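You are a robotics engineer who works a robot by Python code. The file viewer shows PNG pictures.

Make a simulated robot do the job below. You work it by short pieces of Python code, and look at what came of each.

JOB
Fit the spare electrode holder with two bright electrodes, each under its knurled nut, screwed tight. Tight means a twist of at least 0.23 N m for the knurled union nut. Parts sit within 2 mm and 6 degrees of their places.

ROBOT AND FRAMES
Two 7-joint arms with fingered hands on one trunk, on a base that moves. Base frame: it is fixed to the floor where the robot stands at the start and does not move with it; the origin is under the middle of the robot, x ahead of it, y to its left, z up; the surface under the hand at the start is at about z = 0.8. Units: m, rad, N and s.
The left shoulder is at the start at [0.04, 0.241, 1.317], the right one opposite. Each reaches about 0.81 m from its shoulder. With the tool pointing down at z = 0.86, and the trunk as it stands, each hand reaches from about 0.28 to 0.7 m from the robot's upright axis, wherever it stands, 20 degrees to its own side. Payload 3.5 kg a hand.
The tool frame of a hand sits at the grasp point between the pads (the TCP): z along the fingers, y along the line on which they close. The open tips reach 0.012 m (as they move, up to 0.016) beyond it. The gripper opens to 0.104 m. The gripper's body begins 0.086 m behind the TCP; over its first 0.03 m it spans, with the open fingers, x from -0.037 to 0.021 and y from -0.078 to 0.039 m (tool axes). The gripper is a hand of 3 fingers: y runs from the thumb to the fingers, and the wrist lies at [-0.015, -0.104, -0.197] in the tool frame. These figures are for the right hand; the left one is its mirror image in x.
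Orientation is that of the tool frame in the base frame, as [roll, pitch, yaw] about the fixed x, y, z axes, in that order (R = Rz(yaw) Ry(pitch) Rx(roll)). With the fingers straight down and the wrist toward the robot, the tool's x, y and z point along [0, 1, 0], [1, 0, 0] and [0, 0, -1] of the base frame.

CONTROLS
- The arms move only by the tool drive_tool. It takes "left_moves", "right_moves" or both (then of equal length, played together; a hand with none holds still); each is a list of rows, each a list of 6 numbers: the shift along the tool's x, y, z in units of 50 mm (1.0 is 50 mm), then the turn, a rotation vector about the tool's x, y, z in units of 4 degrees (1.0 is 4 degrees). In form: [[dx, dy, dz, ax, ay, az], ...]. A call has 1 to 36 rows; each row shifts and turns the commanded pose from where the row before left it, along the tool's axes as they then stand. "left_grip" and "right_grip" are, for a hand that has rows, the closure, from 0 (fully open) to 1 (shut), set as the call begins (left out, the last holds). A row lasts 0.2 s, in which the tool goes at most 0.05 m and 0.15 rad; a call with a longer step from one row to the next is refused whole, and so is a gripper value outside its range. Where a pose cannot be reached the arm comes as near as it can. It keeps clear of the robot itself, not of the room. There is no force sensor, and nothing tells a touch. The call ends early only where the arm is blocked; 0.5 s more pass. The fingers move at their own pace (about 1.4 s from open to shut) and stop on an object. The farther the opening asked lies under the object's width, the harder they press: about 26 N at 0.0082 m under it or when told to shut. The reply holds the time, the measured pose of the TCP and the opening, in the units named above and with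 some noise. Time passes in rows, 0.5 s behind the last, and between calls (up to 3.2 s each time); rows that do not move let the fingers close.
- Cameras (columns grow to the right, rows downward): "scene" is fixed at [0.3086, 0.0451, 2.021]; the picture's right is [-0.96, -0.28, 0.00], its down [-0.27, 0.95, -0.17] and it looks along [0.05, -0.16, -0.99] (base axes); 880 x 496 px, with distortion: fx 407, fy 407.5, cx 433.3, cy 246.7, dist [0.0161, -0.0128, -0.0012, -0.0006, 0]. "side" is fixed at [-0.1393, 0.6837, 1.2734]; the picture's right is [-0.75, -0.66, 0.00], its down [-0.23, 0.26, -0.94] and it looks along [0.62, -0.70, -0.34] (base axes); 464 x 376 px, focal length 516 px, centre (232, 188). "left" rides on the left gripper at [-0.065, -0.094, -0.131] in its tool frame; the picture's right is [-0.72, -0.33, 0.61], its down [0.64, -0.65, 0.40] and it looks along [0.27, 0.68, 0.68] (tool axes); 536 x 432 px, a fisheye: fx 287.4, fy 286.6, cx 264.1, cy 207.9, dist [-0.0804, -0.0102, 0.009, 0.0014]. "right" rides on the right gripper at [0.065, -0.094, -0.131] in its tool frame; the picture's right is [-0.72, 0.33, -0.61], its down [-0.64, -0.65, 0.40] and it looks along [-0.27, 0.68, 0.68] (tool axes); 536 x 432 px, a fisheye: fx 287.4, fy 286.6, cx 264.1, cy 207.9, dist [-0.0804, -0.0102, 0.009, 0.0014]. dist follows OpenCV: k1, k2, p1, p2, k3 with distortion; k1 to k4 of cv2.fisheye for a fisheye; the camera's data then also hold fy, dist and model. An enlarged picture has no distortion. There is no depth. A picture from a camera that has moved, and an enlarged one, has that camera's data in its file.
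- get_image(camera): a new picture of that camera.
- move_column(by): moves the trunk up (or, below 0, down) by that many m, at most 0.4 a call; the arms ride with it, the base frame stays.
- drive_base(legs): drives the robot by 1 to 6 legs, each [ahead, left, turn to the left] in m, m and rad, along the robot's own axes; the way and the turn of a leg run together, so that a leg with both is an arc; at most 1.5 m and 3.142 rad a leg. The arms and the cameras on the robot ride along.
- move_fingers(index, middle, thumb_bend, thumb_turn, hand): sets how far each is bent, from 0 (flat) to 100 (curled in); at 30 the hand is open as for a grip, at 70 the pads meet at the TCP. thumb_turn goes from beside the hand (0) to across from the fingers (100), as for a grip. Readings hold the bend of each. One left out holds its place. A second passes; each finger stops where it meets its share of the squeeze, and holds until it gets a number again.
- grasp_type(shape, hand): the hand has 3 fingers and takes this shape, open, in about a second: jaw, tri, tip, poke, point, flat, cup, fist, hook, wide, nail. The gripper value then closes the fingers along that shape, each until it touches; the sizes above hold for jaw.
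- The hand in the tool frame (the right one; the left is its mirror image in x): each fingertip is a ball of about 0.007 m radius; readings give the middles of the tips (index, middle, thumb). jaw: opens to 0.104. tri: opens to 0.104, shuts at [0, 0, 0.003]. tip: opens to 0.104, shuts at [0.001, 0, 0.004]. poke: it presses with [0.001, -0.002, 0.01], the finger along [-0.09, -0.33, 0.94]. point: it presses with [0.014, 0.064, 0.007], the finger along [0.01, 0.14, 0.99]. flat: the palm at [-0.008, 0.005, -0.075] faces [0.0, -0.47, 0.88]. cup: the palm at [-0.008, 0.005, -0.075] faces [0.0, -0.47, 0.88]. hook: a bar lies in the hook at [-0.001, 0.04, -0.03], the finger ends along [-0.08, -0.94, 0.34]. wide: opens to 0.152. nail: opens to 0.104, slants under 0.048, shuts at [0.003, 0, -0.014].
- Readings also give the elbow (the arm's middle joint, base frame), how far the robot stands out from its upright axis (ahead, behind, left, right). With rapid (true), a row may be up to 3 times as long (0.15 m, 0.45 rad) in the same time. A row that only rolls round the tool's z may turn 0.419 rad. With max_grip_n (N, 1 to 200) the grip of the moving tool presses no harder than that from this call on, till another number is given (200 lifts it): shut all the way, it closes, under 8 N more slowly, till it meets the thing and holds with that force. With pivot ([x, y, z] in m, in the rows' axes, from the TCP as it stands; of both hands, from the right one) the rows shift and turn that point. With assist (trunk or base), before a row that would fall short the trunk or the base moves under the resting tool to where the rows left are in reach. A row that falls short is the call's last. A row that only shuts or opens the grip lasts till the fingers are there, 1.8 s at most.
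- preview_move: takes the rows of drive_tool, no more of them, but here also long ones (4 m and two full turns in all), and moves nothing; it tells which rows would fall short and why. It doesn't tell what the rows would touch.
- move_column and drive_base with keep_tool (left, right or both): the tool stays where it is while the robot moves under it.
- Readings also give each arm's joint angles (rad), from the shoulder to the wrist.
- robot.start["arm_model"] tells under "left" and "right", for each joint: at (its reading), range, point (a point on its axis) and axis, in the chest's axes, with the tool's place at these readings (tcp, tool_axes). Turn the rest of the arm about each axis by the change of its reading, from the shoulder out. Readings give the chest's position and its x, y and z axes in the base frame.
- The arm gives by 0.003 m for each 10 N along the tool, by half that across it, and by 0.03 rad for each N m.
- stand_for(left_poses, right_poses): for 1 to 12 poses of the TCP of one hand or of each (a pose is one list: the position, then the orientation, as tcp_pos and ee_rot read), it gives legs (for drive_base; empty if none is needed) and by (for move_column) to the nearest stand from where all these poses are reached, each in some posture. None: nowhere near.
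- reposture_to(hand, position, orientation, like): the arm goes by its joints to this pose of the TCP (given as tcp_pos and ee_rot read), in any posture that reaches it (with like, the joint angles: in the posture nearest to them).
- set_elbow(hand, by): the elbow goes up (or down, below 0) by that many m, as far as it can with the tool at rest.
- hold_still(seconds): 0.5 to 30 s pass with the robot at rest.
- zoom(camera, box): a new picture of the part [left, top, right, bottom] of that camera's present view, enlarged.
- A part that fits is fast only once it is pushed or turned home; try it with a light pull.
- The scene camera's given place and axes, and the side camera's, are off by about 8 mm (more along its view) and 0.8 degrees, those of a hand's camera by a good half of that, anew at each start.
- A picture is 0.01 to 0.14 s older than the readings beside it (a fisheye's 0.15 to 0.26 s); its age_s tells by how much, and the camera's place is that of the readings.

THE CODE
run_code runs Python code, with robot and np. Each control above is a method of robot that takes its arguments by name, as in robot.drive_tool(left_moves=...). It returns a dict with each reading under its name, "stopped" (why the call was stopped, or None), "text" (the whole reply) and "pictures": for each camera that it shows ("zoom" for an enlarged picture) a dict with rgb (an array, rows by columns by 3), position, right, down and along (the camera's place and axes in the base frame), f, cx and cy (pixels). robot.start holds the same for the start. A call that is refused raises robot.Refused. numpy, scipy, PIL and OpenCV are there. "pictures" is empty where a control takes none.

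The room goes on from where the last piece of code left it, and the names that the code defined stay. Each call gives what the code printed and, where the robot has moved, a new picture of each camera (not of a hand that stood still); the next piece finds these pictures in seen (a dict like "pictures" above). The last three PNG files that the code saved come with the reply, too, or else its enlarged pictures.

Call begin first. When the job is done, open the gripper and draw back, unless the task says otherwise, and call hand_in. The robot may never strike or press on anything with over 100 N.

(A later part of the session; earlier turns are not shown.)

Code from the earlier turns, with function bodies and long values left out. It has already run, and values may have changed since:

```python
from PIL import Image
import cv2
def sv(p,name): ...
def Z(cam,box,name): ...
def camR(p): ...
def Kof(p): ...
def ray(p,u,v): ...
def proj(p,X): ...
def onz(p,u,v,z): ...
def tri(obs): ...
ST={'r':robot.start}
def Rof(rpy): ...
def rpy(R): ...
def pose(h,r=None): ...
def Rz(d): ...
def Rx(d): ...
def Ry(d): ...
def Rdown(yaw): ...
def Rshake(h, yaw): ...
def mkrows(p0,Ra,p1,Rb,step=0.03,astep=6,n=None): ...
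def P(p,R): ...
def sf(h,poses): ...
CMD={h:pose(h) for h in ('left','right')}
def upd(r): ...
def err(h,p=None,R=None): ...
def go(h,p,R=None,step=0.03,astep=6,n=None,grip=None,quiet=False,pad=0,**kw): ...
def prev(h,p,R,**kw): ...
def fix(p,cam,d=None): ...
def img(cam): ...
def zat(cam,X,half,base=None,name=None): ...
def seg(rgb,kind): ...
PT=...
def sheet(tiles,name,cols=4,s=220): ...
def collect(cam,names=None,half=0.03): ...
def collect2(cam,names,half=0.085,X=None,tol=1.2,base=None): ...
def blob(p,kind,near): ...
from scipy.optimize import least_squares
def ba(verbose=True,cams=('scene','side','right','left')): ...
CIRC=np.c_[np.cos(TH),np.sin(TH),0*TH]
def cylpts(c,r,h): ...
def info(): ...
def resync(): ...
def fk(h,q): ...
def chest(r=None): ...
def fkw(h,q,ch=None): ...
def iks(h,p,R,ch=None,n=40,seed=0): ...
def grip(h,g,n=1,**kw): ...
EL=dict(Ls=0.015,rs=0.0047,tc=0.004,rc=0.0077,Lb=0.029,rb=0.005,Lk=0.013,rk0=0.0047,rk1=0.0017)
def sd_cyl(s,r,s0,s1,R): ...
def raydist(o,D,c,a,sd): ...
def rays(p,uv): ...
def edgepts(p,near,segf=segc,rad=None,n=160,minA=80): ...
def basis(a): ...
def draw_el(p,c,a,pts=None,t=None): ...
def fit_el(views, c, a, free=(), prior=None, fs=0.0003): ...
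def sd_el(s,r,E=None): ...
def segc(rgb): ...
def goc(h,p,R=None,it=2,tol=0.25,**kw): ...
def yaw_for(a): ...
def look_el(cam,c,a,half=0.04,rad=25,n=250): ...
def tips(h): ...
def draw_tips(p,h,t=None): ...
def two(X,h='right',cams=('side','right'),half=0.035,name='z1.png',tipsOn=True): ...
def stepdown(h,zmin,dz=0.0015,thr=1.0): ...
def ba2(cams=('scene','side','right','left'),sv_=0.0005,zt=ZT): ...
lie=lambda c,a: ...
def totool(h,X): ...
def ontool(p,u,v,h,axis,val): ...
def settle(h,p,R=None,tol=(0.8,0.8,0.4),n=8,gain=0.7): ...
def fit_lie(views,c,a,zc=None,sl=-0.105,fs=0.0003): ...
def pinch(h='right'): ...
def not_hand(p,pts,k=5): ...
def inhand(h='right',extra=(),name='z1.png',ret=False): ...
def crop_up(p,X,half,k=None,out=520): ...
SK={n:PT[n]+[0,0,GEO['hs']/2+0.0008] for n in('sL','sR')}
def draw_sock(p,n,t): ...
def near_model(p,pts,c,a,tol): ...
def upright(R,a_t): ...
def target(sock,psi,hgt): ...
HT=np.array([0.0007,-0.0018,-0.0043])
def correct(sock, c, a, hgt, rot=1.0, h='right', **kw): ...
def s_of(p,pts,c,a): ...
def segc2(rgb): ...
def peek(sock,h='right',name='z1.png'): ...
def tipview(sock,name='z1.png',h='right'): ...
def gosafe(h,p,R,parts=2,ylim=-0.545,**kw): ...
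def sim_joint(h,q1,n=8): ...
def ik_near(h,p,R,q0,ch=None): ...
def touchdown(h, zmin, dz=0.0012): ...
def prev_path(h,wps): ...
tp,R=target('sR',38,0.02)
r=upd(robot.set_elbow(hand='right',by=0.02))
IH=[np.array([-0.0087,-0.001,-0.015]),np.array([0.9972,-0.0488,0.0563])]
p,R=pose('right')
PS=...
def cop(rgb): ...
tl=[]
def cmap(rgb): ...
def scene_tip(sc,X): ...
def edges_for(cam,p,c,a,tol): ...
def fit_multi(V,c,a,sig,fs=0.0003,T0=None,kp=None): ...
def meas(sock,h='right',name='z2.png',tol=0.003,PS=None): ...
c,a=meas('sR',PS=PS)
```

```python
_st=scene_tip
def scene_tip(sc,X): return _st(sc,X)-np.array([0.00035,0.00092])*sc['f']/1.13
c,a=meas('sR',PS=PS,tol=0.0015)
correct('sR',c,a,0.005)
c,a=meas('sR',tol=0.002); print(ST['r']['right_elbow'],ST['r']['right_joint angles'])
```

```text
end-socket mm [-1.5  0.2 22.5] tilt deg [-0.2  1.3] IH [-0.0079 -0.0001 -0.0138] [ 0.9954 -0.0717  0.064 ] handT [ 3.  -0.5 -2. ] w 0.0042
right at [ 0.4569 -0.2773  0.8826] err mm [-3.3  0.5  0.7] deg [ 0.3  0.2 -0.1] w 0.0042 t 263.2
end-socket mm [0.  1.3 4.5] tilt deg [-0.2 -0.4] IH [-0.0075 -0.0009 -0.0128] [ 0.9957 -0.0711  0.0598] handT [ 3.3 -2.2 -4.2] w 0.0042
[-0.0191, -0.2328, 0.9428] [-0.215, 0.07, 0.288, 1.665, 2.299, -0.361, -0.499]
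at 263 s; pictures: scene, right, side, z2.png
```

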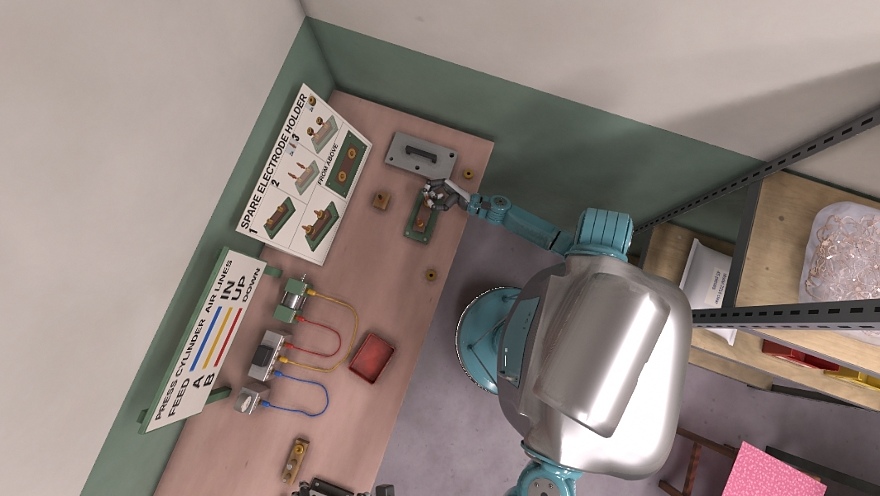

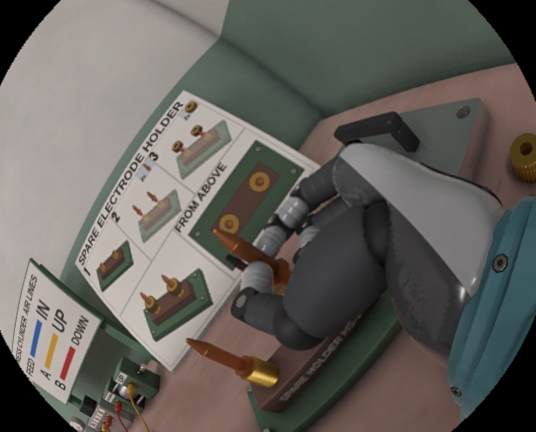

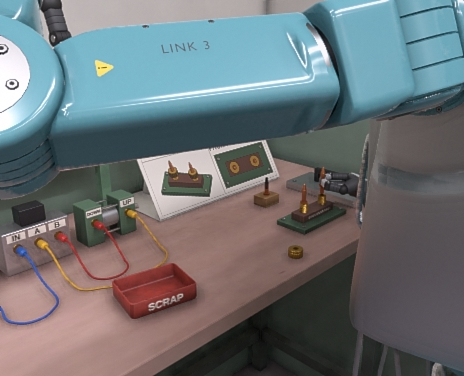

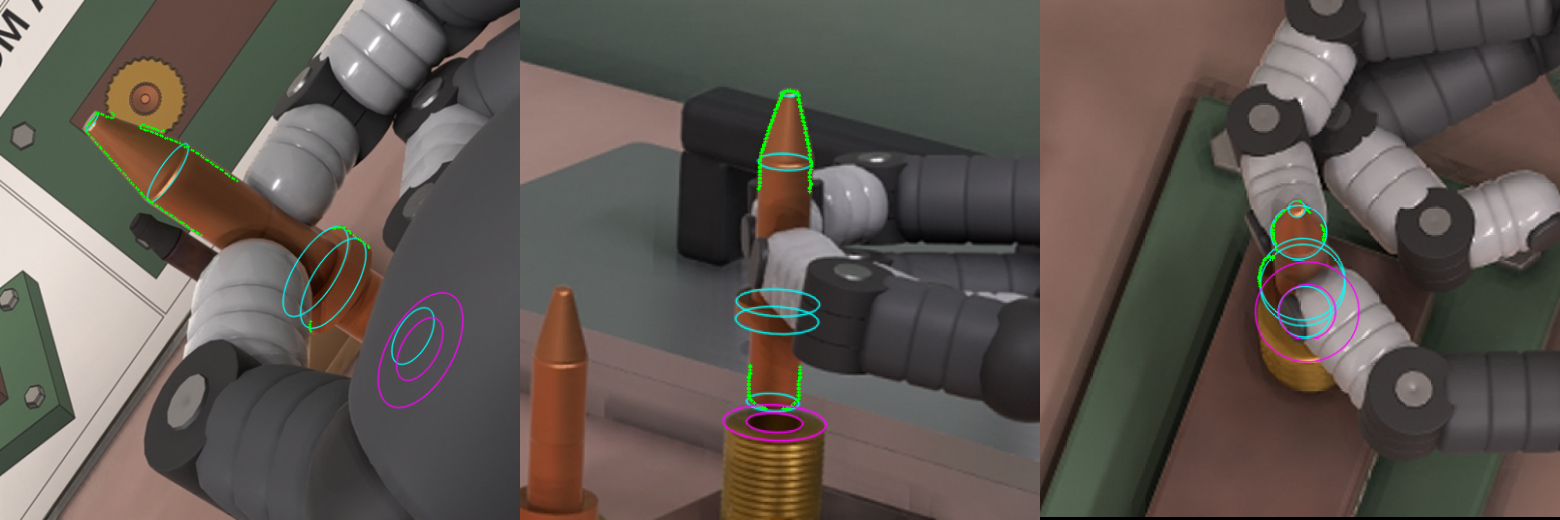

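```python
go('right',CMD['right'][0]+[-0.0001,-0.0009,-0.003],n=2,pad=1)
c,a=meas('sR',tol=0.0015)
Image.fromarray(crop_up(ST['PS'][1][1],SK['sR']+[0,0,0.003],0.016,out=560)['rgb']).save('z1.png')
```

```text
right at [ 0.4583 -0.2783  0.8796] err mm [-1.8  0.4  0.7] deg [ 0.1  0.2 -0. ] w 0.0039 t 263.9
end-socket mm [-0.2 -0.1  2.4] tilt deg [ 0.8 -0.4] IH [-0.0066 -0.0015 -0.014 ] [ 0.9957 -0.0574  0.0721] handT [ 3.1 -0.5 -3. ] w 0.0039
at 264 s; pictures: scene, side, z2.png, z1.png
```

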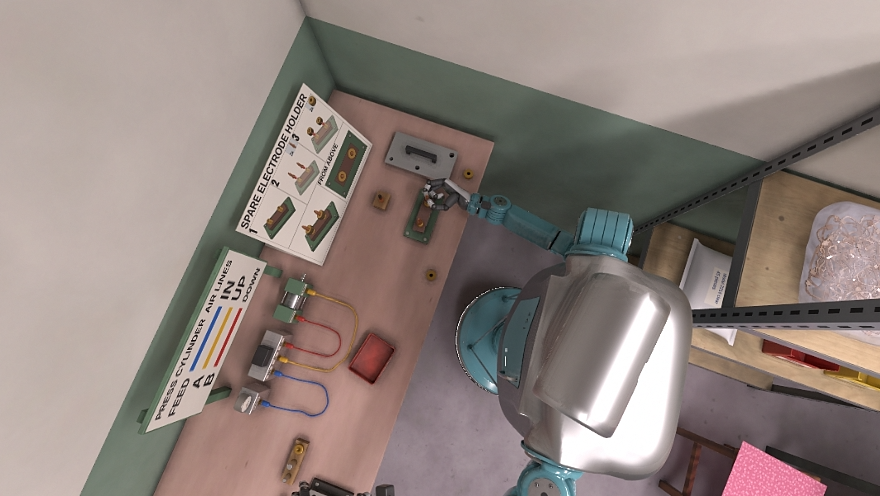

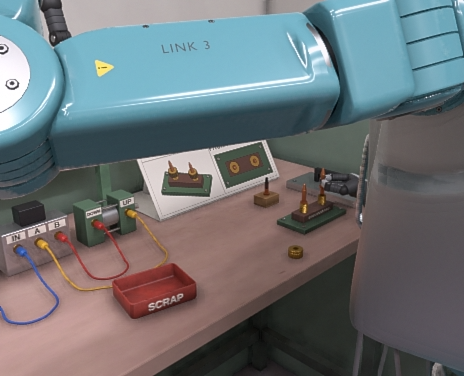

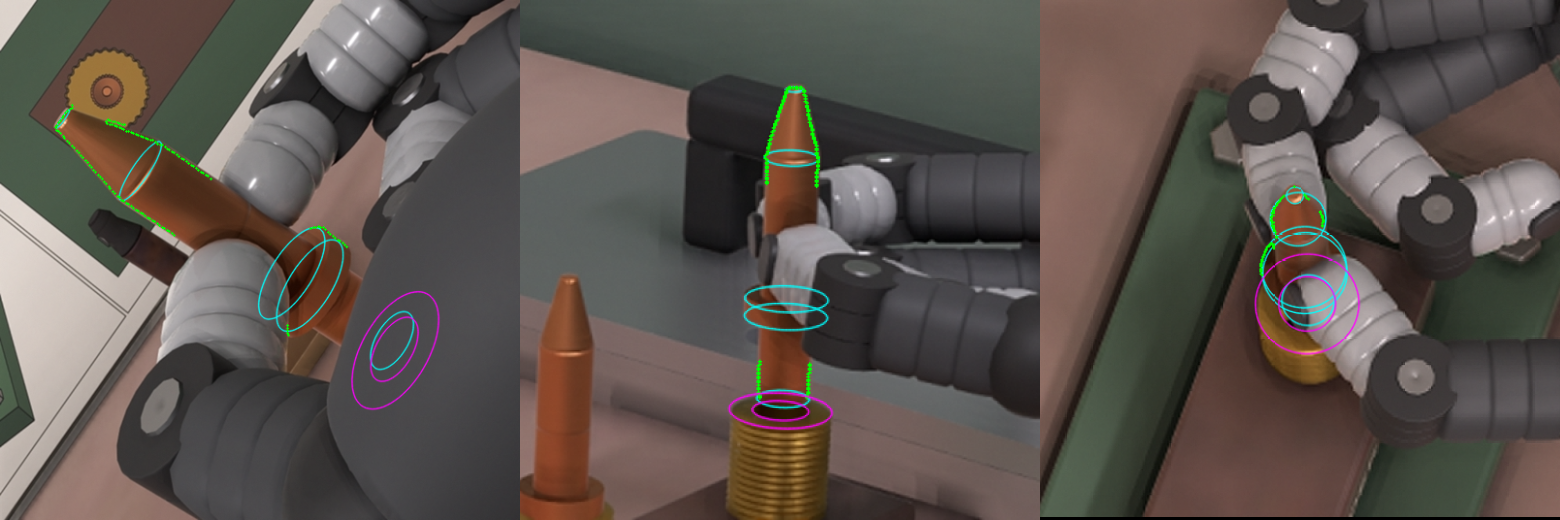

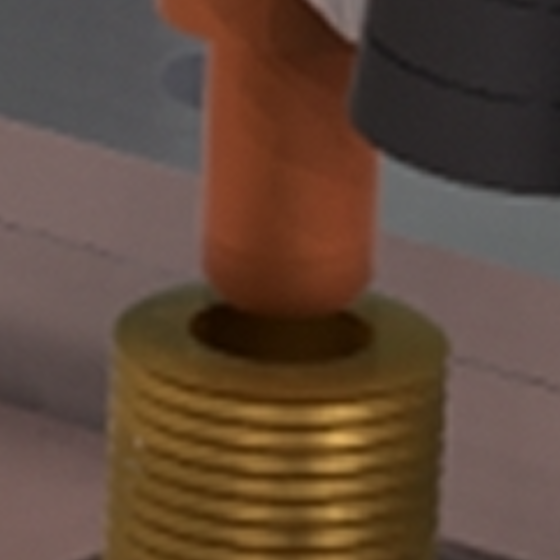

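```python
go('right',CMD['right'][0]+[0,0.0001,-0.004],n=4,pad=1); d=tipview('sR')
```

```text
right at [ 0.4574 -0.279   0.874 ] err mm [-2.7 -0.4 -0.9] deg [ 0.3  0.3 -0. ] w 0.0039 t 265.1
tip-socket mm [-0.3 -0.2 59.2] res [0.1 0.1] tips [0.0035, 0.0066, -0.0144] [0.0028, -0.0127, -0.0144] 0.0039
at 265 s; pictures: scene, right, side, z1.png
```

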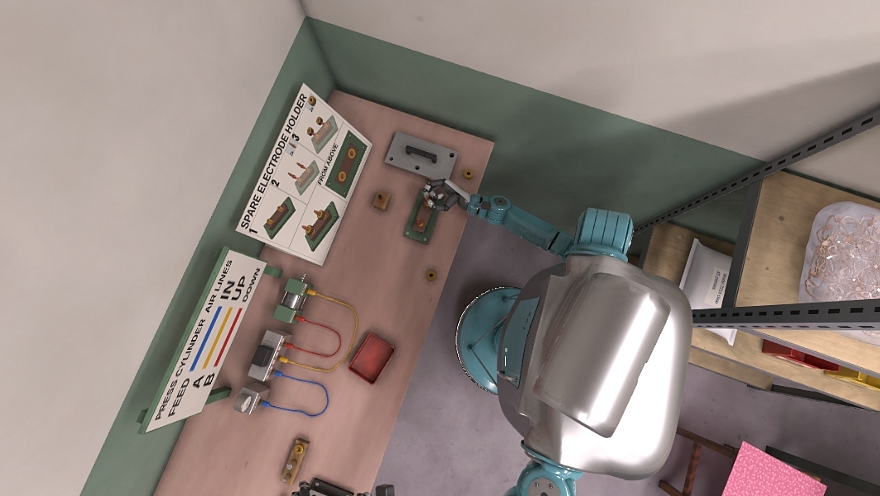

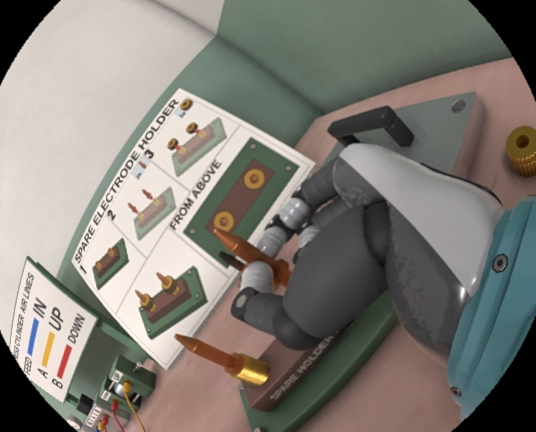

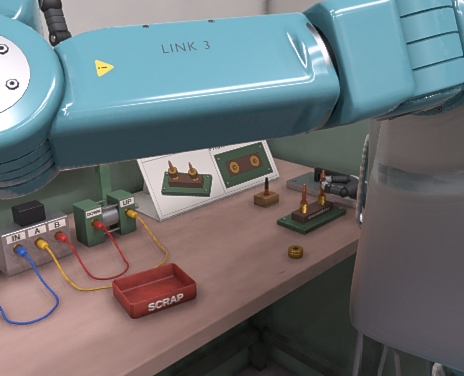

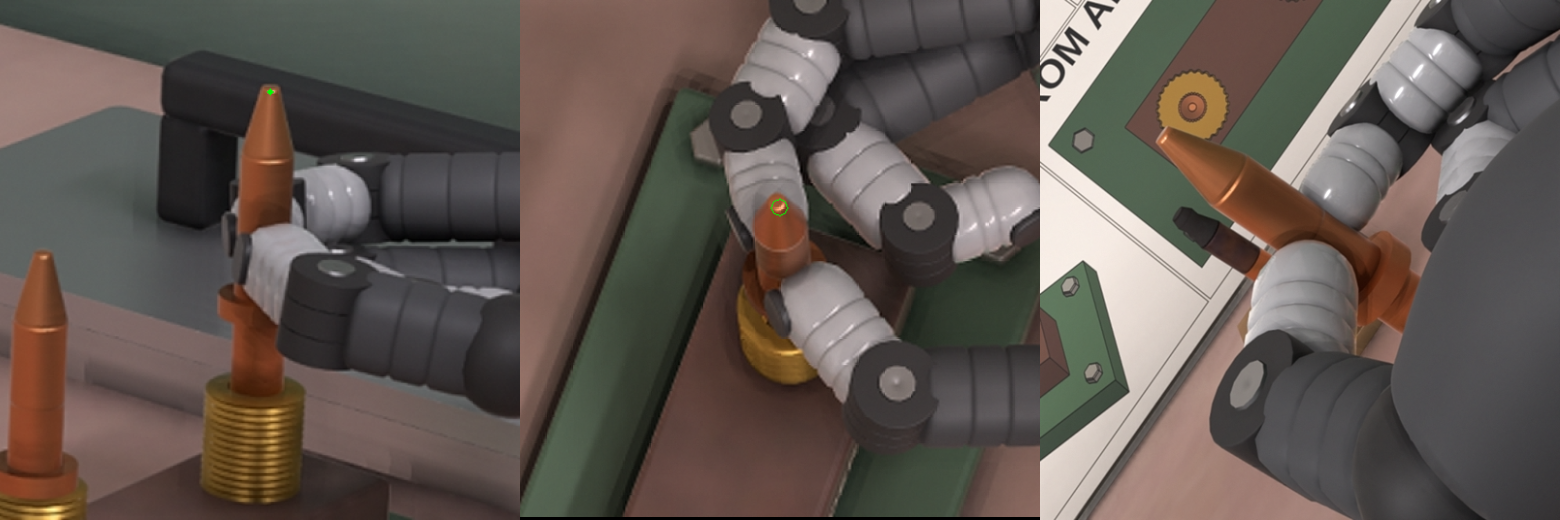

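```python
for i in range(3):
    dl=d[:2]-np.array([-0.0006,0.0008]); z0=d[2]
    go('right',CMD['right'][0]+[-0.3*dl[0],-0.3*dl[1],-0.003],n=3,pad=1); d=tipview('sR')
    if z0-d[2]<0.001 or d[2]<0.0525: break
```

```text
right at [ 0.4583 -0.2786  0.8723] err mm [-1.7 -0.3  0.4] deg [0.2 0.2 0. ] w 0.0039 t 266.0
tip-socket mm [-0.4  0.9 56.3] res [0.1 0.1] tips [0.0035, 0.0065, -0.0121] [0.0028, -0.0127, -0.0144] 0.0039
right at [ 0.4579 -0.278   0.8703] err mm [-2.1  0.4  1.4] deg [0.1 0.1 0. ] w 0.0039 t 266.9
tip-socket mm [-0.1  0.7 53.7] res [0.1 0.1] tips [0.0035, 0.0065, -0.0121] [0.0028, -0.0127, -0.0144] 0.0039
right at [ 0.4583 -0.2784  0.8663] err mm [-1.6 -0.1  0.4] deg [0.1 0.1 0. ] w 0.0039 t 267.9
tip-socket mm [ 0.3  0.9 50.9] res [0. 0.] tips [0.0035, 0.0065, -0.0121] [0.0028, -0.0127, -0.0144] 0.0039
at 268 s; pictures: scene, right, side, z1.png
```

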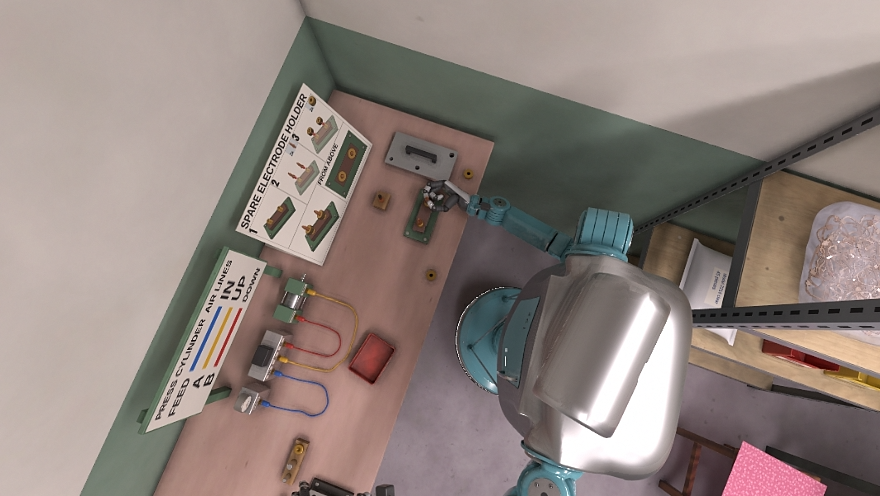

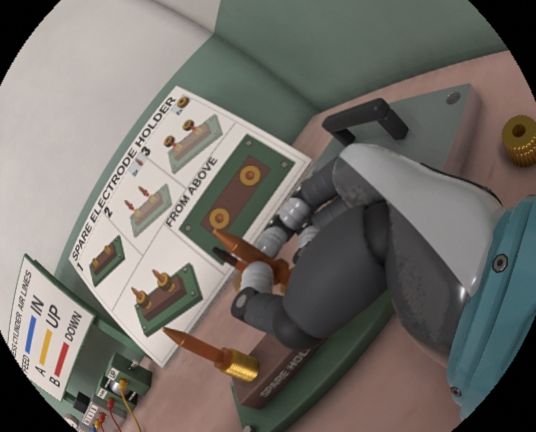

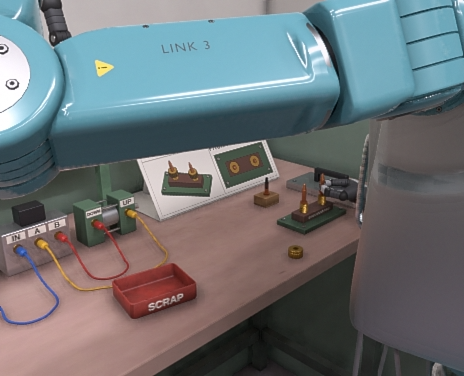

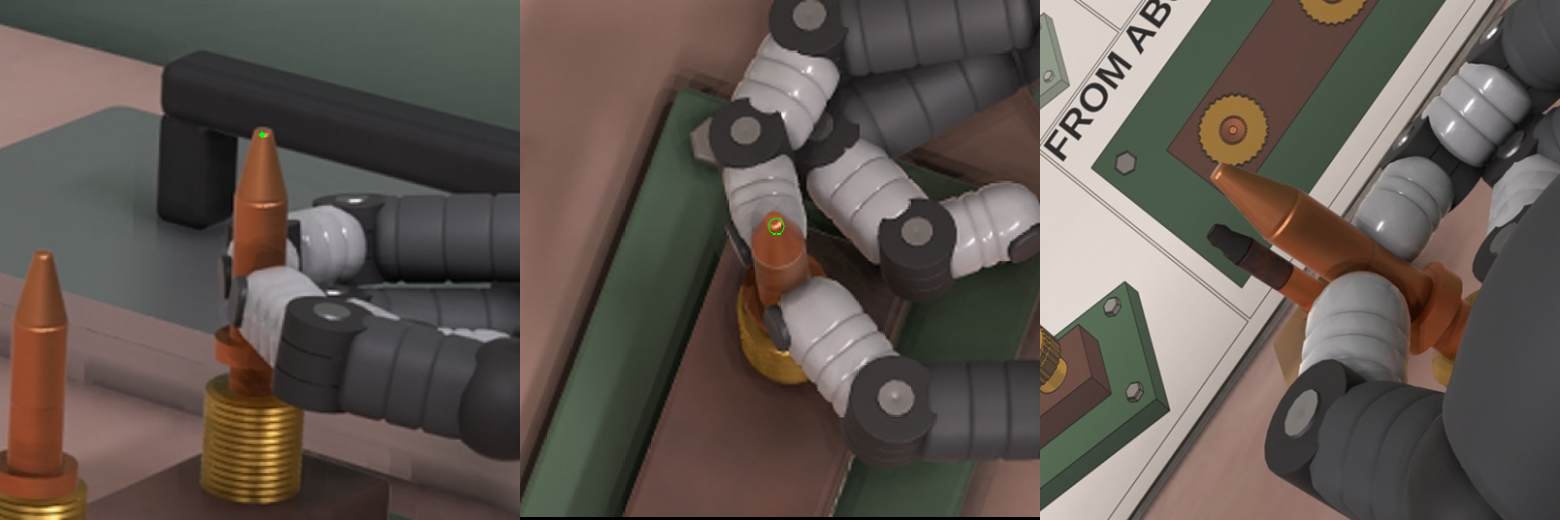

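```python
grip('right',0.78); d=tipview('sR','z1.png')
go('right',CMD['right'][0]+[0,0,0.02],step=0.006)
go('right',CMD['right'][0]+[0,0,0.07],step=0.015,pad=1)
s=zat('side',(SK['sL']+SK['sR'])/2+[0,0,0.012],0.055,name='z2.png'); info()
print(prev('right',[0.50,-0.26,0.98],Rdown(10)))
```

```text
grip 0.78 w 0.0233 [[0.0027, 0.019, -0.0138], [-0.0094, -0.0036, -0.0477], [0.003, -0.0197, -0.0143]] [72.0, 94.0, 50.0, 100.0]
tip-socket mm [-0.7  0.9 44.3] res [0.1 0.1] tips [0.0027, 0.019, -0.0138] [0.003, -0.0197, -0.0143] 0.0233
right at [ 0.4572 -0.2776  0.8865] err mm [-2.7  0.7  0.6] deg [ 0.3  0.1 -0. ] w 0.0234 t 270.4
right at [ 0.4583 -0.2801  0.9568] err mm [-1.6 -1.8  0.9] deg [ 0.3  0.3 -0.1] w 0.0234 t 271.8
base [-0.0083, 0.0361, 0.003] out [0.496, 0.24, 0.583, 0.401] chest [0.0299, 0.0358, 1.2393] [ 0.1028 -0.0001  0.9947] travel [-0.333, 0.421]
left [0.4144, 0.3957, 1.2218] [-3.133, 0.003, 1.741] elbow [0.1908, 0.5417, 1.2117] q [1.323, 1.114, -0.4, 2.096, 1.262, -2.019, 0.808]
right [0.4583, -0.2801, 0.9568] [-0.853, -1.471, -1.627] elbow [-0.0435, -0.3031, 0.9645] q [-0.318, 0.314, 0.148, 1.962, 2.269, -0.031, -0.253]
every row is in reach
right fingertips at the last pose, as now bent (base frame): [[0.516, -0.255, 0.994], [0.497, -0.271, 1.027], [0.478, -0.262, 0.995]]
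at 272 s; pictures: scene, right, side, z1.png, z2.png
```

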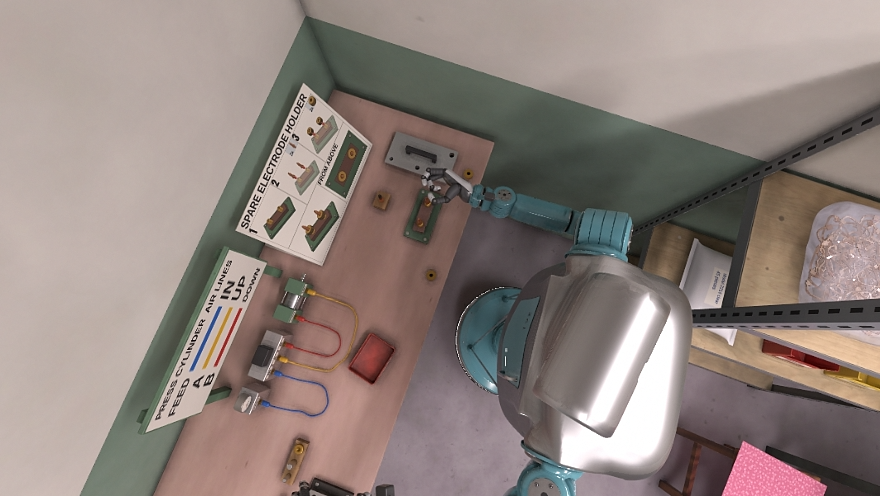

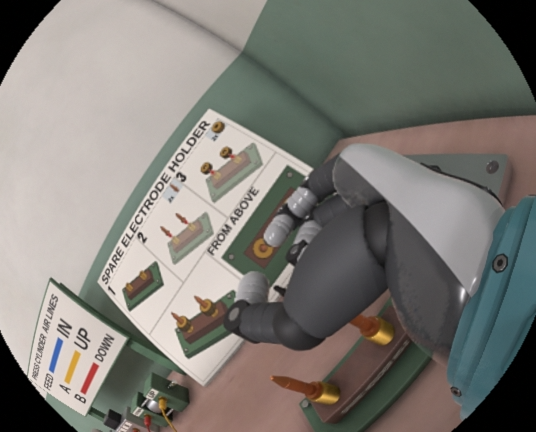

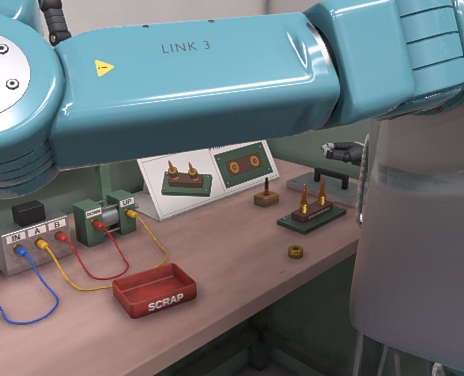

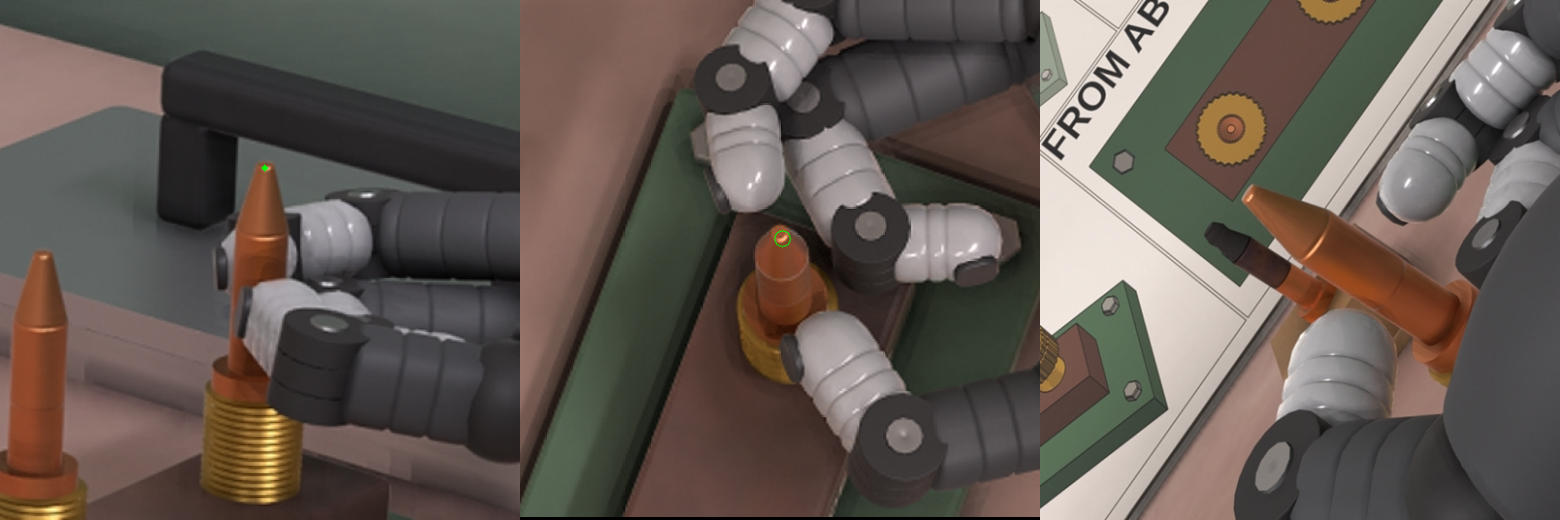

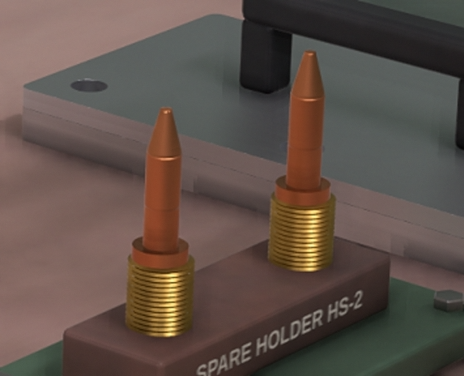

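```python
go('right',CMD['right'][0]+[0.01,0,0.025])
ok=gosafe('right',[0.48,-0.22,0.98],Rdown(10),parts=4,ylim=-0.535,astep=6)
r=upd(robot.grasp_type(shape='tri',hand='right')); print(r['right_fingertips'])
for g_ in (0.55,0.72): grip('right',g_,max_grip_n=15)
r=upd(robot.grasp_type(shape='jaw',hand='right'))
for g_ in (0.55,0.72): grip('right',g_)
```

```text
right at [ 0.4667 -0.2798  0.9801] err mm [-3.2 -1.5 -0.8] deg [ 0.3  0.3 -0.1] w 0.0234 t 272.5
PREVIEW: right hand would fall short: row 12, 13, 14, 15, 16, 17, 18, 19 (row 12: joint 3, 5 at its end (1 is at the shoulder); short by 0.004 m and 0.105 rad; another posture of the arm reaches the last pose; with assist the robot looks for a place from which the rows are in reach)
right fingertips at the last pose, as now bent (base frame): [[0.496, -0.215, 0.994], [0.477, -0.23, 1.027], [0.458, -0.221, 0.995]]
[[0.0075, 0.0578, 0.0032], [-0.0091, 0.0564, 0.0051], [0.0022, -0.0581, 0.002]]
grip 0.55 w 0.0442 [[0.0089, 0.0292, 0.0042], [-0.0092, 0.0295, 0.0044], [-0.0008, -0.0281, 0.002]] [53.0, 54.0, 53.0, 100.0]
grip 0.72 w 0.0289 [[0.0075, 0.022, 0.0039], [-0.0094, 0.0219, 0.0037], [-0.0003, -0.0214, 0.0031]] [59.0, 59.0, 60.0, 100.0]
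grip 0.55 w 0.0467 [[0.0055, 0.0304, 0.0036], [-0.0112, 0.0303, 0.0033], [0.0004, -0.0316, 0.0033]] [52.0, 52.0, 51.0, 100.0]
grip 0.72 w 0.0289 [[0.0063, 0.0188, 0.0023], [-0.011, 0.019, 0.0032], [0.0009, -0.0167, 0.0024]] [62.0, 61.0, 60.0, 100.0]
at 281 s; pictures: scene, right, side
```

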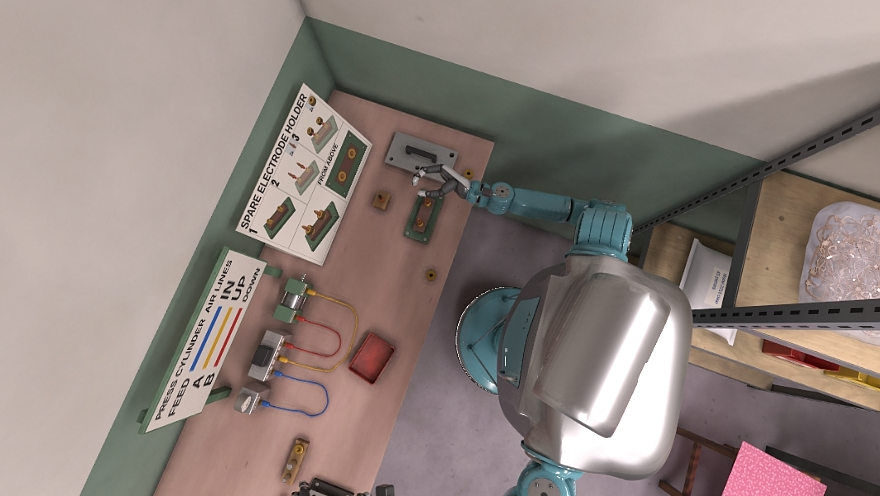

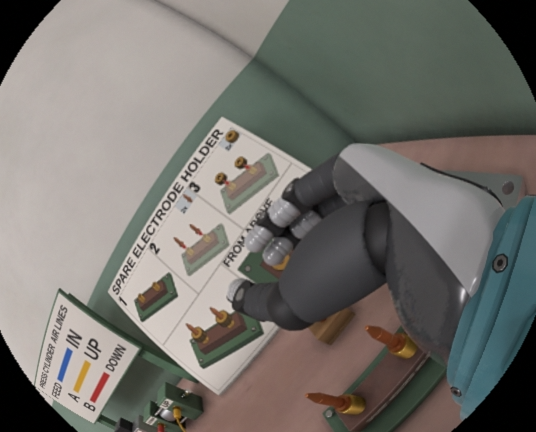

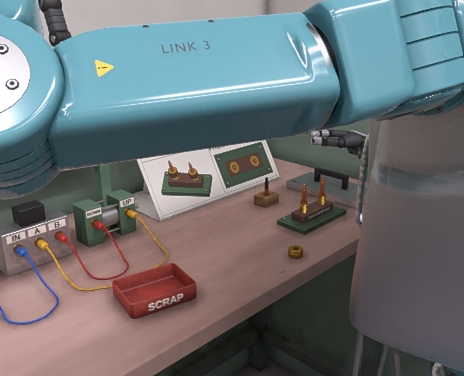

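```python
go('right',CMD['right'][0]+[0,0,0.035])
pt=np.array([0.50,-0.17,1.0]); q1=ik_near('right',pt,Rdown(10),[0.5,0.45,-0.4,2.0,0.5,-1.5,0.45]); print(q1); sim_joint('right',q1)
try:
    r=upd(robot.reposture_to(hand='right',position=pt.tolist(),orientation=rpy(Rdown(10)),like=q1.tolist())); CMD['right']=(pt,Rdown(10)); print(err('right'))
except robot.Refused as e: print('refused',e)
r=upd(robot.grasp_type(shape='tri',hand='right')); grip('right',0.52); info()
```

```text
right at [ 0.4683 -0.279   1.015 ] err mm [-1.6 -0.7 -0.9] deg [ 0.2  0.4 -0.1] w 0.0294 t 281.8
[ 0.6946  0.4942 -0.3899  2.043   0.5337 -1.7178  0.4275]
0.0 tcp [ 0.467 -0.279  1.017] cam [ 0.306 -0.292  1.08 ] elbow [-0.027 -0.369  0.995]
0.12 tcp [ 0.47  -0.208  1.064] cam [ 0.307 -0.255  1.099] elbow [ 0.003 -0.365  0.985]
0.25 tcp [ 0.459 -0.141  1.084] cam [ 0.307 -0.221  1.109] elbow [ 0.035 -0.362  0.979]
0.38 tcp [ 0.445 -0.089  1.078] cam [ 0.31  -0.192  1.113] elbow [ 0.068 -0.358  0.977]
0.5 tcp [ 0.437 -0.059  1.052] cam [ 0.317 -0.168  1.114] elbow [ 0.1   -0.354  0.979]
0.62 tcp [ 0.442 -0.055  1.019] cam [ 0.33  -0.149  1.113] elbow [ 0.133 -0.35   0.985]
0.75 tcp [ 0.458 -0.076  0.994] cam [ 0.348 -0.135  1.114] elbow [ 0.164 -0.346  0.995]
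0.88 tcp [ 0.481 -0.118  0.985] cam [ 0.37  -0.126  1.12 ] elbow [ 0.194 -0.342  1.01 ]
1.0 tcp [ 0.5  -0.17  1.  ] cam [ 0.396 -0.122  1.131] elbow [ 0.223 -0.338  1.028]
(array([-0.8, -1.1, -0.2]), array([-0.0059,  0.0334, -0.0189]))
grip 0.52 w 0.0489 [[0.009, 0.0325, 0.0037], [-0.0084, 0.0328, 0.0051], [0.0002, -0.0322, 0.0027]] [51.0, 51.0, 51.0, 100.0]
base [-0.0083, 0.0361, 0.003] out [0.576, 0.24, 0.583, 0.452] chest [0.0298, 0.0359, 1.24] [0.1024 0.     0.9947] travel [-0.333, 0.421]
left [0.4145, 0.3958, 1.2218] [-3.133, 0.003, 1.741] elbow [0.1908, 0.5417, 1.2117] q [1.319, 1.115, -0.4, 2.098, 1.262, -2.018, 0.808]
right [0.4991, -0.1709, 0.9999] [3.14, 0.0, 1.747] elbow [0.2281, -0.3469, 1.0319] q [0.71, 0.52, -0.421, 2.042, 0.557, -1.702, 0.457]
at 288 s; pictures: scene, right, side
```

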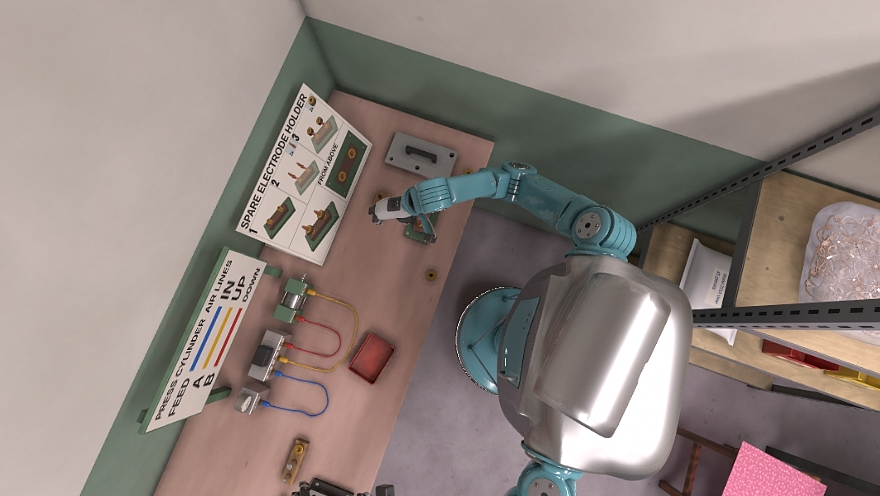

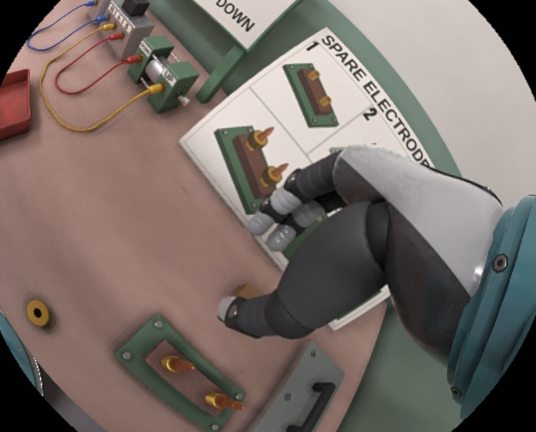

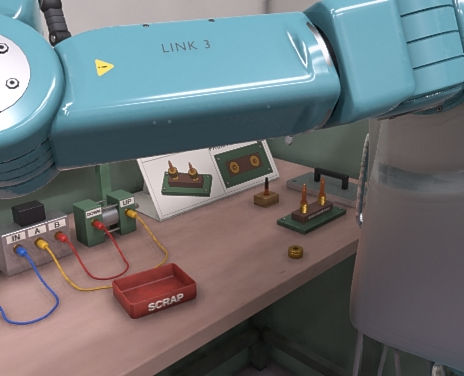

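```python
def segy(rgb):
    a=cv2.GaussianBlur(rgb,(0,0),1.0).astype(float)+1; r,g,b=a[...,0],a[...,1],a[...,2]; return (b/g<0.62)&(g/r>0.56)&(r>g)
NUT=dict(r=0.0144,h=0.0154)
def sd_nut(s,r): return sd_cyl(s,r,-NUT['h']/2,NUT['h']/2,NUT['r'])-0*s
def draw_nut(p,c,a,pts=None,t=None):
    t=p['rgb'].copy() if t is None else t; u,v=basis(a)
    for s,r in [(-NUT['h']/2,NUT['r']),(NUT['h']/2,NUT['r']),(NUT['h']/2,0.0054)]:
        uv=proj(p,c+a*s+r*(CIRC[:,:1]*u+CIRC[:,1:2]*v)); cv2.polylines(t,[np.int32(uv*8)],True,(0,255,255),1,cv2.LINE_AA,3)
    if pts is not None:
        for x,y in pts: cv2.circle(t,(int(x),int(y)),1,(0,255,0),-1)
    return t
def look_nut(cam,c,a=np.array([0,0,1.]),half=0.03,tol=0.005):
    p=fix(zat(cam,c,half),cam); u,v=basis(a)
    e=edgepts(p,proj(p,c+0.01*(CIRC[::6,:1]*u+CIRC[::6,1:2]*v)),segf=segy,rad=60,n=300); e=not_hand(p,e,3)
    e=e[np.abs(raydist(*rays(p,e),c,a,sd_nut))<tol]; return p,e
def fit_nut(V,c,a=np.array([0,0,1.]),mode='xy',fs=0.0003):
    u,v=basis(a); RY=[rays(p,e) for p,e in V if len(e)]; n={'xy':2,'xyz':3,'all':5}[mode]
    def un(x):
        x=np.r_[x,np.zeros(5-n)]; aa=a+x[3]/0.015*u+x[4]/0.015*v; return c+x[:3],aa/np.linalg.norm(aa)
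    def res(x):
        cc,aa=un(x); return np.concatenate([raydist(o,D,cc,aa,sd_nut)/fs for o,D in RY]+[x/0.01])
    x=np.zeros(n)
    for loss,sc in (('soft_l1',3),('cauchy',1)): s=least_squares(res,x,loss=loss,f_scale=sc,x_scale=0.001,max_nfev=40); x=s.x
    cc,aa=un(x); print('nut',cc,'tilt',np.degrees(aa[:2]).round(1),'median',np.round(np.median(np.abs(s.fun))*fs*1000,3)); return cc,aa
UP=np.array([0,0,1.]); cn=PT['nL'].copy()
ok=gosafe('right',[0.41,-0.10,0.95],Rdown(30),parts=1)
if ok: ok=gosafe('right',[cn[0]+0.008,cn[1]-0.008,0.87],Rdown(30),parts=2,pad=1)
v=look_nut('right',cn); cn,_=fit_nut([v],cn); fit_nut([v],cn,mode='xyz'); Image.fromarray(draw_nut(v[0],cn,UP,v[1])).save('z1.png')
print(prev('right',[cn[0],cn[1],0.815],Rdown(30)))
```

```text
right [0.4096, -0.0983, 0.9508] err [-0.4  1.7  0.8] elbow [0.1749, -0.3506, 1.002] right extent -0.42 q [0.497, 0.541, -0.543, 2.288, 0.574, -1.597, 0.361]
right [0.3957, -0.092, 0.9105] err [-0.9  1.8  0.5] elbow [0.146, -0.3514, 0.9893] right extent -0.423 q [0.387, 0.552, -0.588, 2.271, 0.478, -1.485, 0.356]
right [0.3837, -0.0876, 0.8692] err [ 0.5 -0.  -0.8] elbow [0.1229, -0.3506, 0.9807] right extent -0.422 q [0.29, 0.553, -0.634, 2.231, 0.38, -1.367, 0.353]
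nut [ 0.3752 -0.0792  0.8093] tilt [0. 0.] median 0.365
nut [ 0.378  -0.0793  0.8043] tilt [0. 0.] median 0.334
every row is in reach
right fingertips at the last pose, as now bent (base frame): [[0.399, -0.056, 0.811], [0.408, -0.071, 0.811], [0.347, -0.096, 0.812]]
at 291 s; pictures: scene, right, side, z1.png
```

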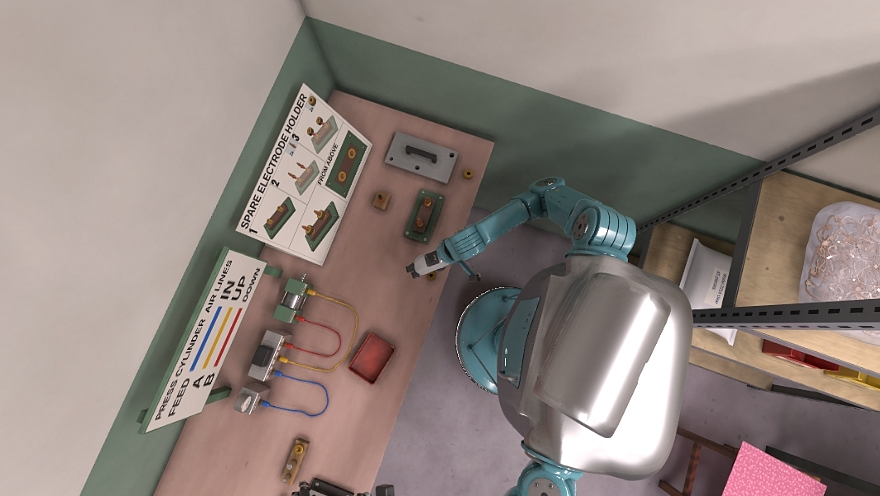

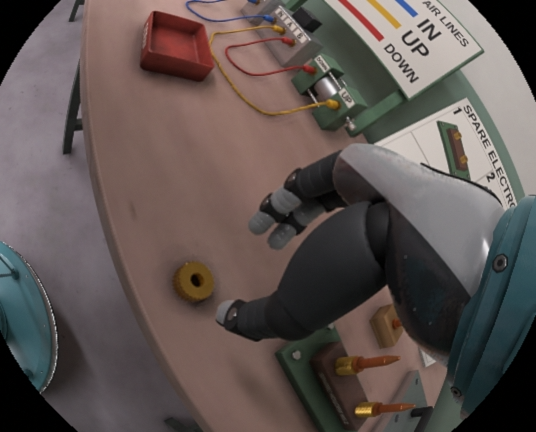

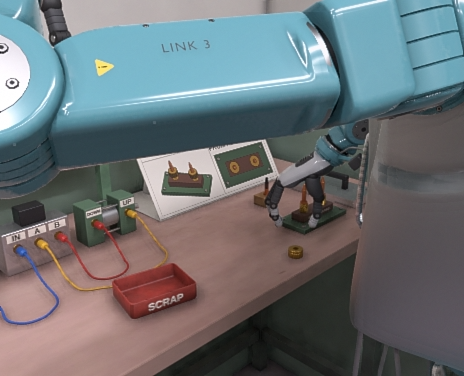

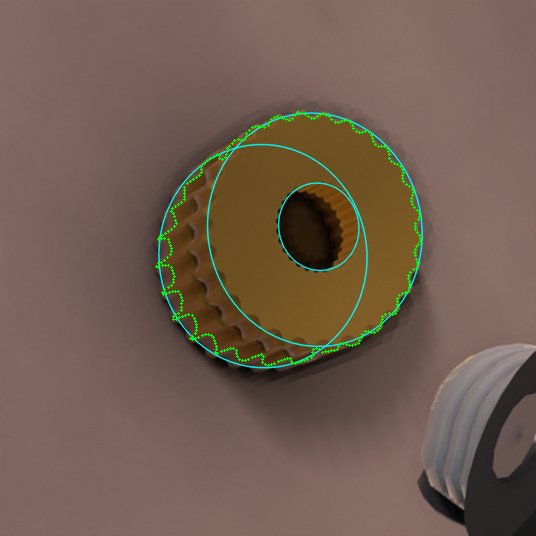

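```python
R=Rdown(30); tp=cn-R@np.array([0,0.0007,0])
goc('right',[tp[0],tp[1],0.835],R,it=1,step=0.012)
goc('right',[tp[0],tp[1],0.817],step=0.008,it=0); settle('right',[tp[0],tp[1],0.814],tol=(0.8,0.8,0.6),n=5)
grip('right',1.0,max_grip_n=12); print(pose('right')[0])
ps=two(cn,tipsOn=False)
```

```text
right at [ 0.3736 -0.0801  0.8349] err [-1.  -0.5 -0.1] [-0.1  0.2 -0. ] w 0.0494 elbow [0.1046, -0.3433, 0.9758]
right at [ 0.3744 -0.0812  0.8174] err [-0.2 -1.6  0.4] [-0.2  0.1 -0. ] w 0.0494 elbow [0.0987, -0.3434, 0.9744]
right at [ 0.3746 -0.0806  0.8142] err [-0.  -1.   0.2] [-0.1  0.  -0. ] tries 4
grip 1.0 w 0.0203 [[0.0088, 0.0145, 0.004], [-0.0097, 0.0153, 0.0037], [-0.0004, -0.0217, 0.0033]] [63.0, 64.0, 60.0, 100.0]
[ 0.3745 -0.0806  0.8142]
at 298 s; pictures: scene, right, side, z1.png
```

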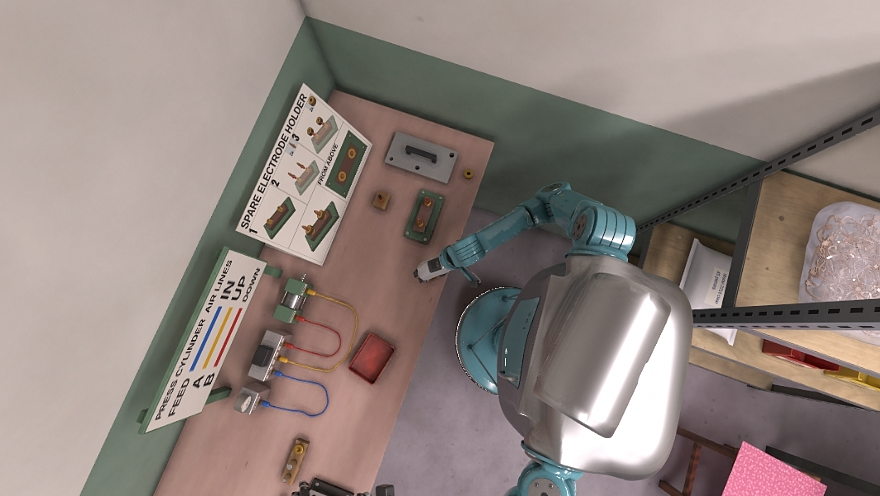

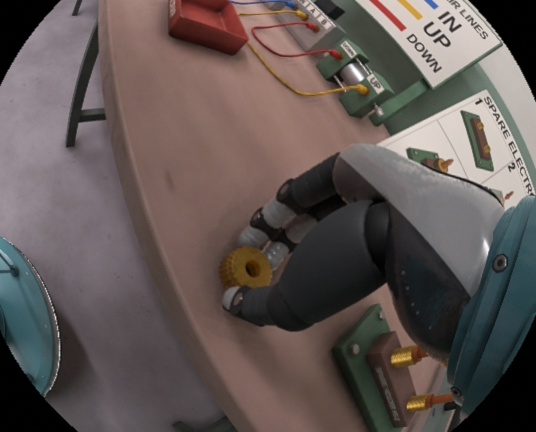

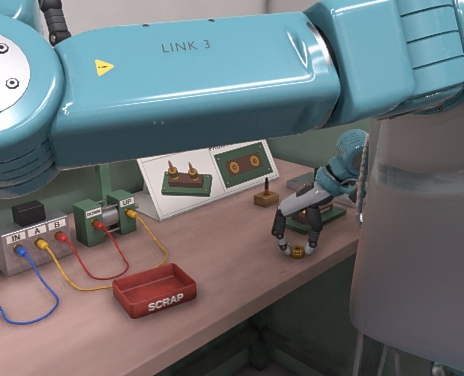

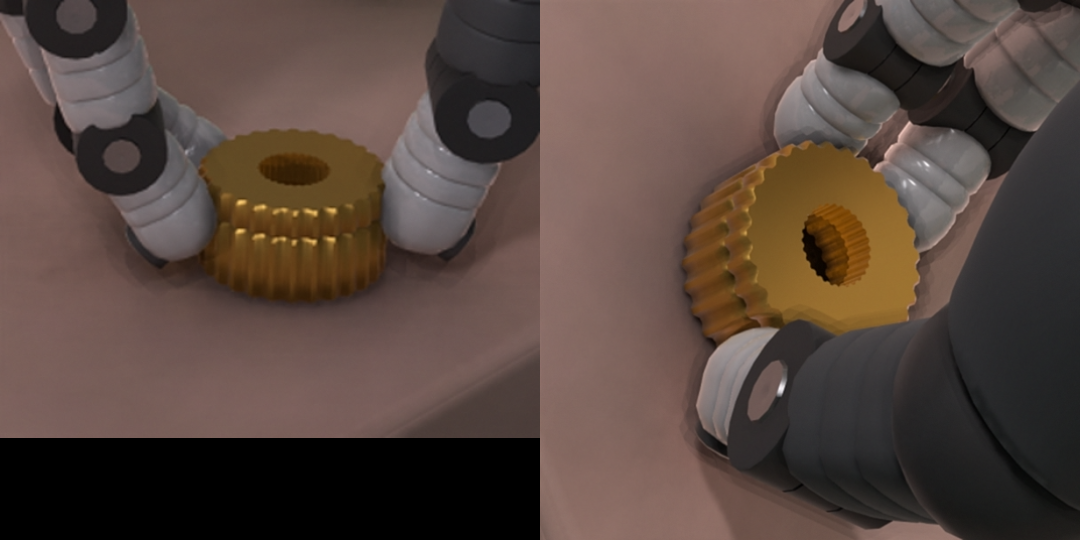

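```python
p,R=pose('right'); NH=[(cn-p)@R*np.array([1,0,1])+[0,-0.002,0],UP@R]; print(NH)
go('right',CMD['right'][0]+[0,0,0.02],step=0.007,pad=1)
def nut_in_hand(cams=('right','side'),name='z1.png',mode='all'):
    p,R=pose('right'); c=p+R@NH[0]; a=R@NH[1]
    V=[look_nut(k,c,a,half=0.03 if k=='right' else 0.05,tol=0.003) for k in cams]
    c,a=fit_nut(V[:1],c,a,mode=mode); print('in hand',(c-p)@R,a@R,'tips',ST['r']['right_fingertips'],ST['r']['right_width'])
    sheet([draw_nut(v[0],c,a,v[1]) for v in V],name,cols=len(V),s=540); return c,a
c,a=nut_in_hand(mode='xy')
if ST['r']['right_width']>0.015:
    go('right',CMD['right'][0]+[0,0,0.095],step=0.02)
    R=Rdown(30); tp=SK['sL']+[0,0,0.045+0.0077+0.012]-R@NH[0]; print(tp)
    goc('right',tp,R,it=1,step=0.02)
    c,a=nut_in_hand(name='z2.png',mode='xy')
```

```text
[array([ 0.0008, -0.002 ,  0.0049]), array([-0.002 , -0.0036, -1.    ])]
right at [ 0.3754 -0.0804  0.8345] err mm [ 0.2 -0.1  0. ] deg [-0.2  0.1 -0. ] w 0.0196 t 299.5
nut [ 0.3747 -0.0801  0.8296] tilt [-0. -0.] median 0.349
in hand [ 0.0006 -0.0004  0.0049] [-0.002  -0.0036 -1.    ] tips [[0.0091, 0.0162, 0.0045], [-0.0076, 0.0152, 0.0031], [0.0007, -0.0201, 0.0029]] 0.0196
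right at [ 0.3736 -0.0809  0.9298] err mm [-1.6 -0.6  0.3] deg [-0.   0.1 -0. ] w 0.0177 t 300.9
[ 0.4527 -0.2167  0.9228]
right at [ 0.4533 -0.217   0.9215] err [ 0.6 -0.3 -1.3] [-0.1 -0.  -0.1] w 0.0178 elbow [0.1353, -0.4099, 1.0326]
nut [ 0.4522 -0.2158  0.9166] tilt [-0.1 -0.1] median 0.333
in hand [ 0.0016 -0.0003  0.0049] [-0.002  -0.0036 -1.    ] tips [[0.0091, 0.0162, 0.0045], [-0.0093, 0.0142, 0.0026], [0.002, -0.0205, 0.0032]] 0.0178
at 304 s; pictures: scene, right, side, z1.png, z2.png
```

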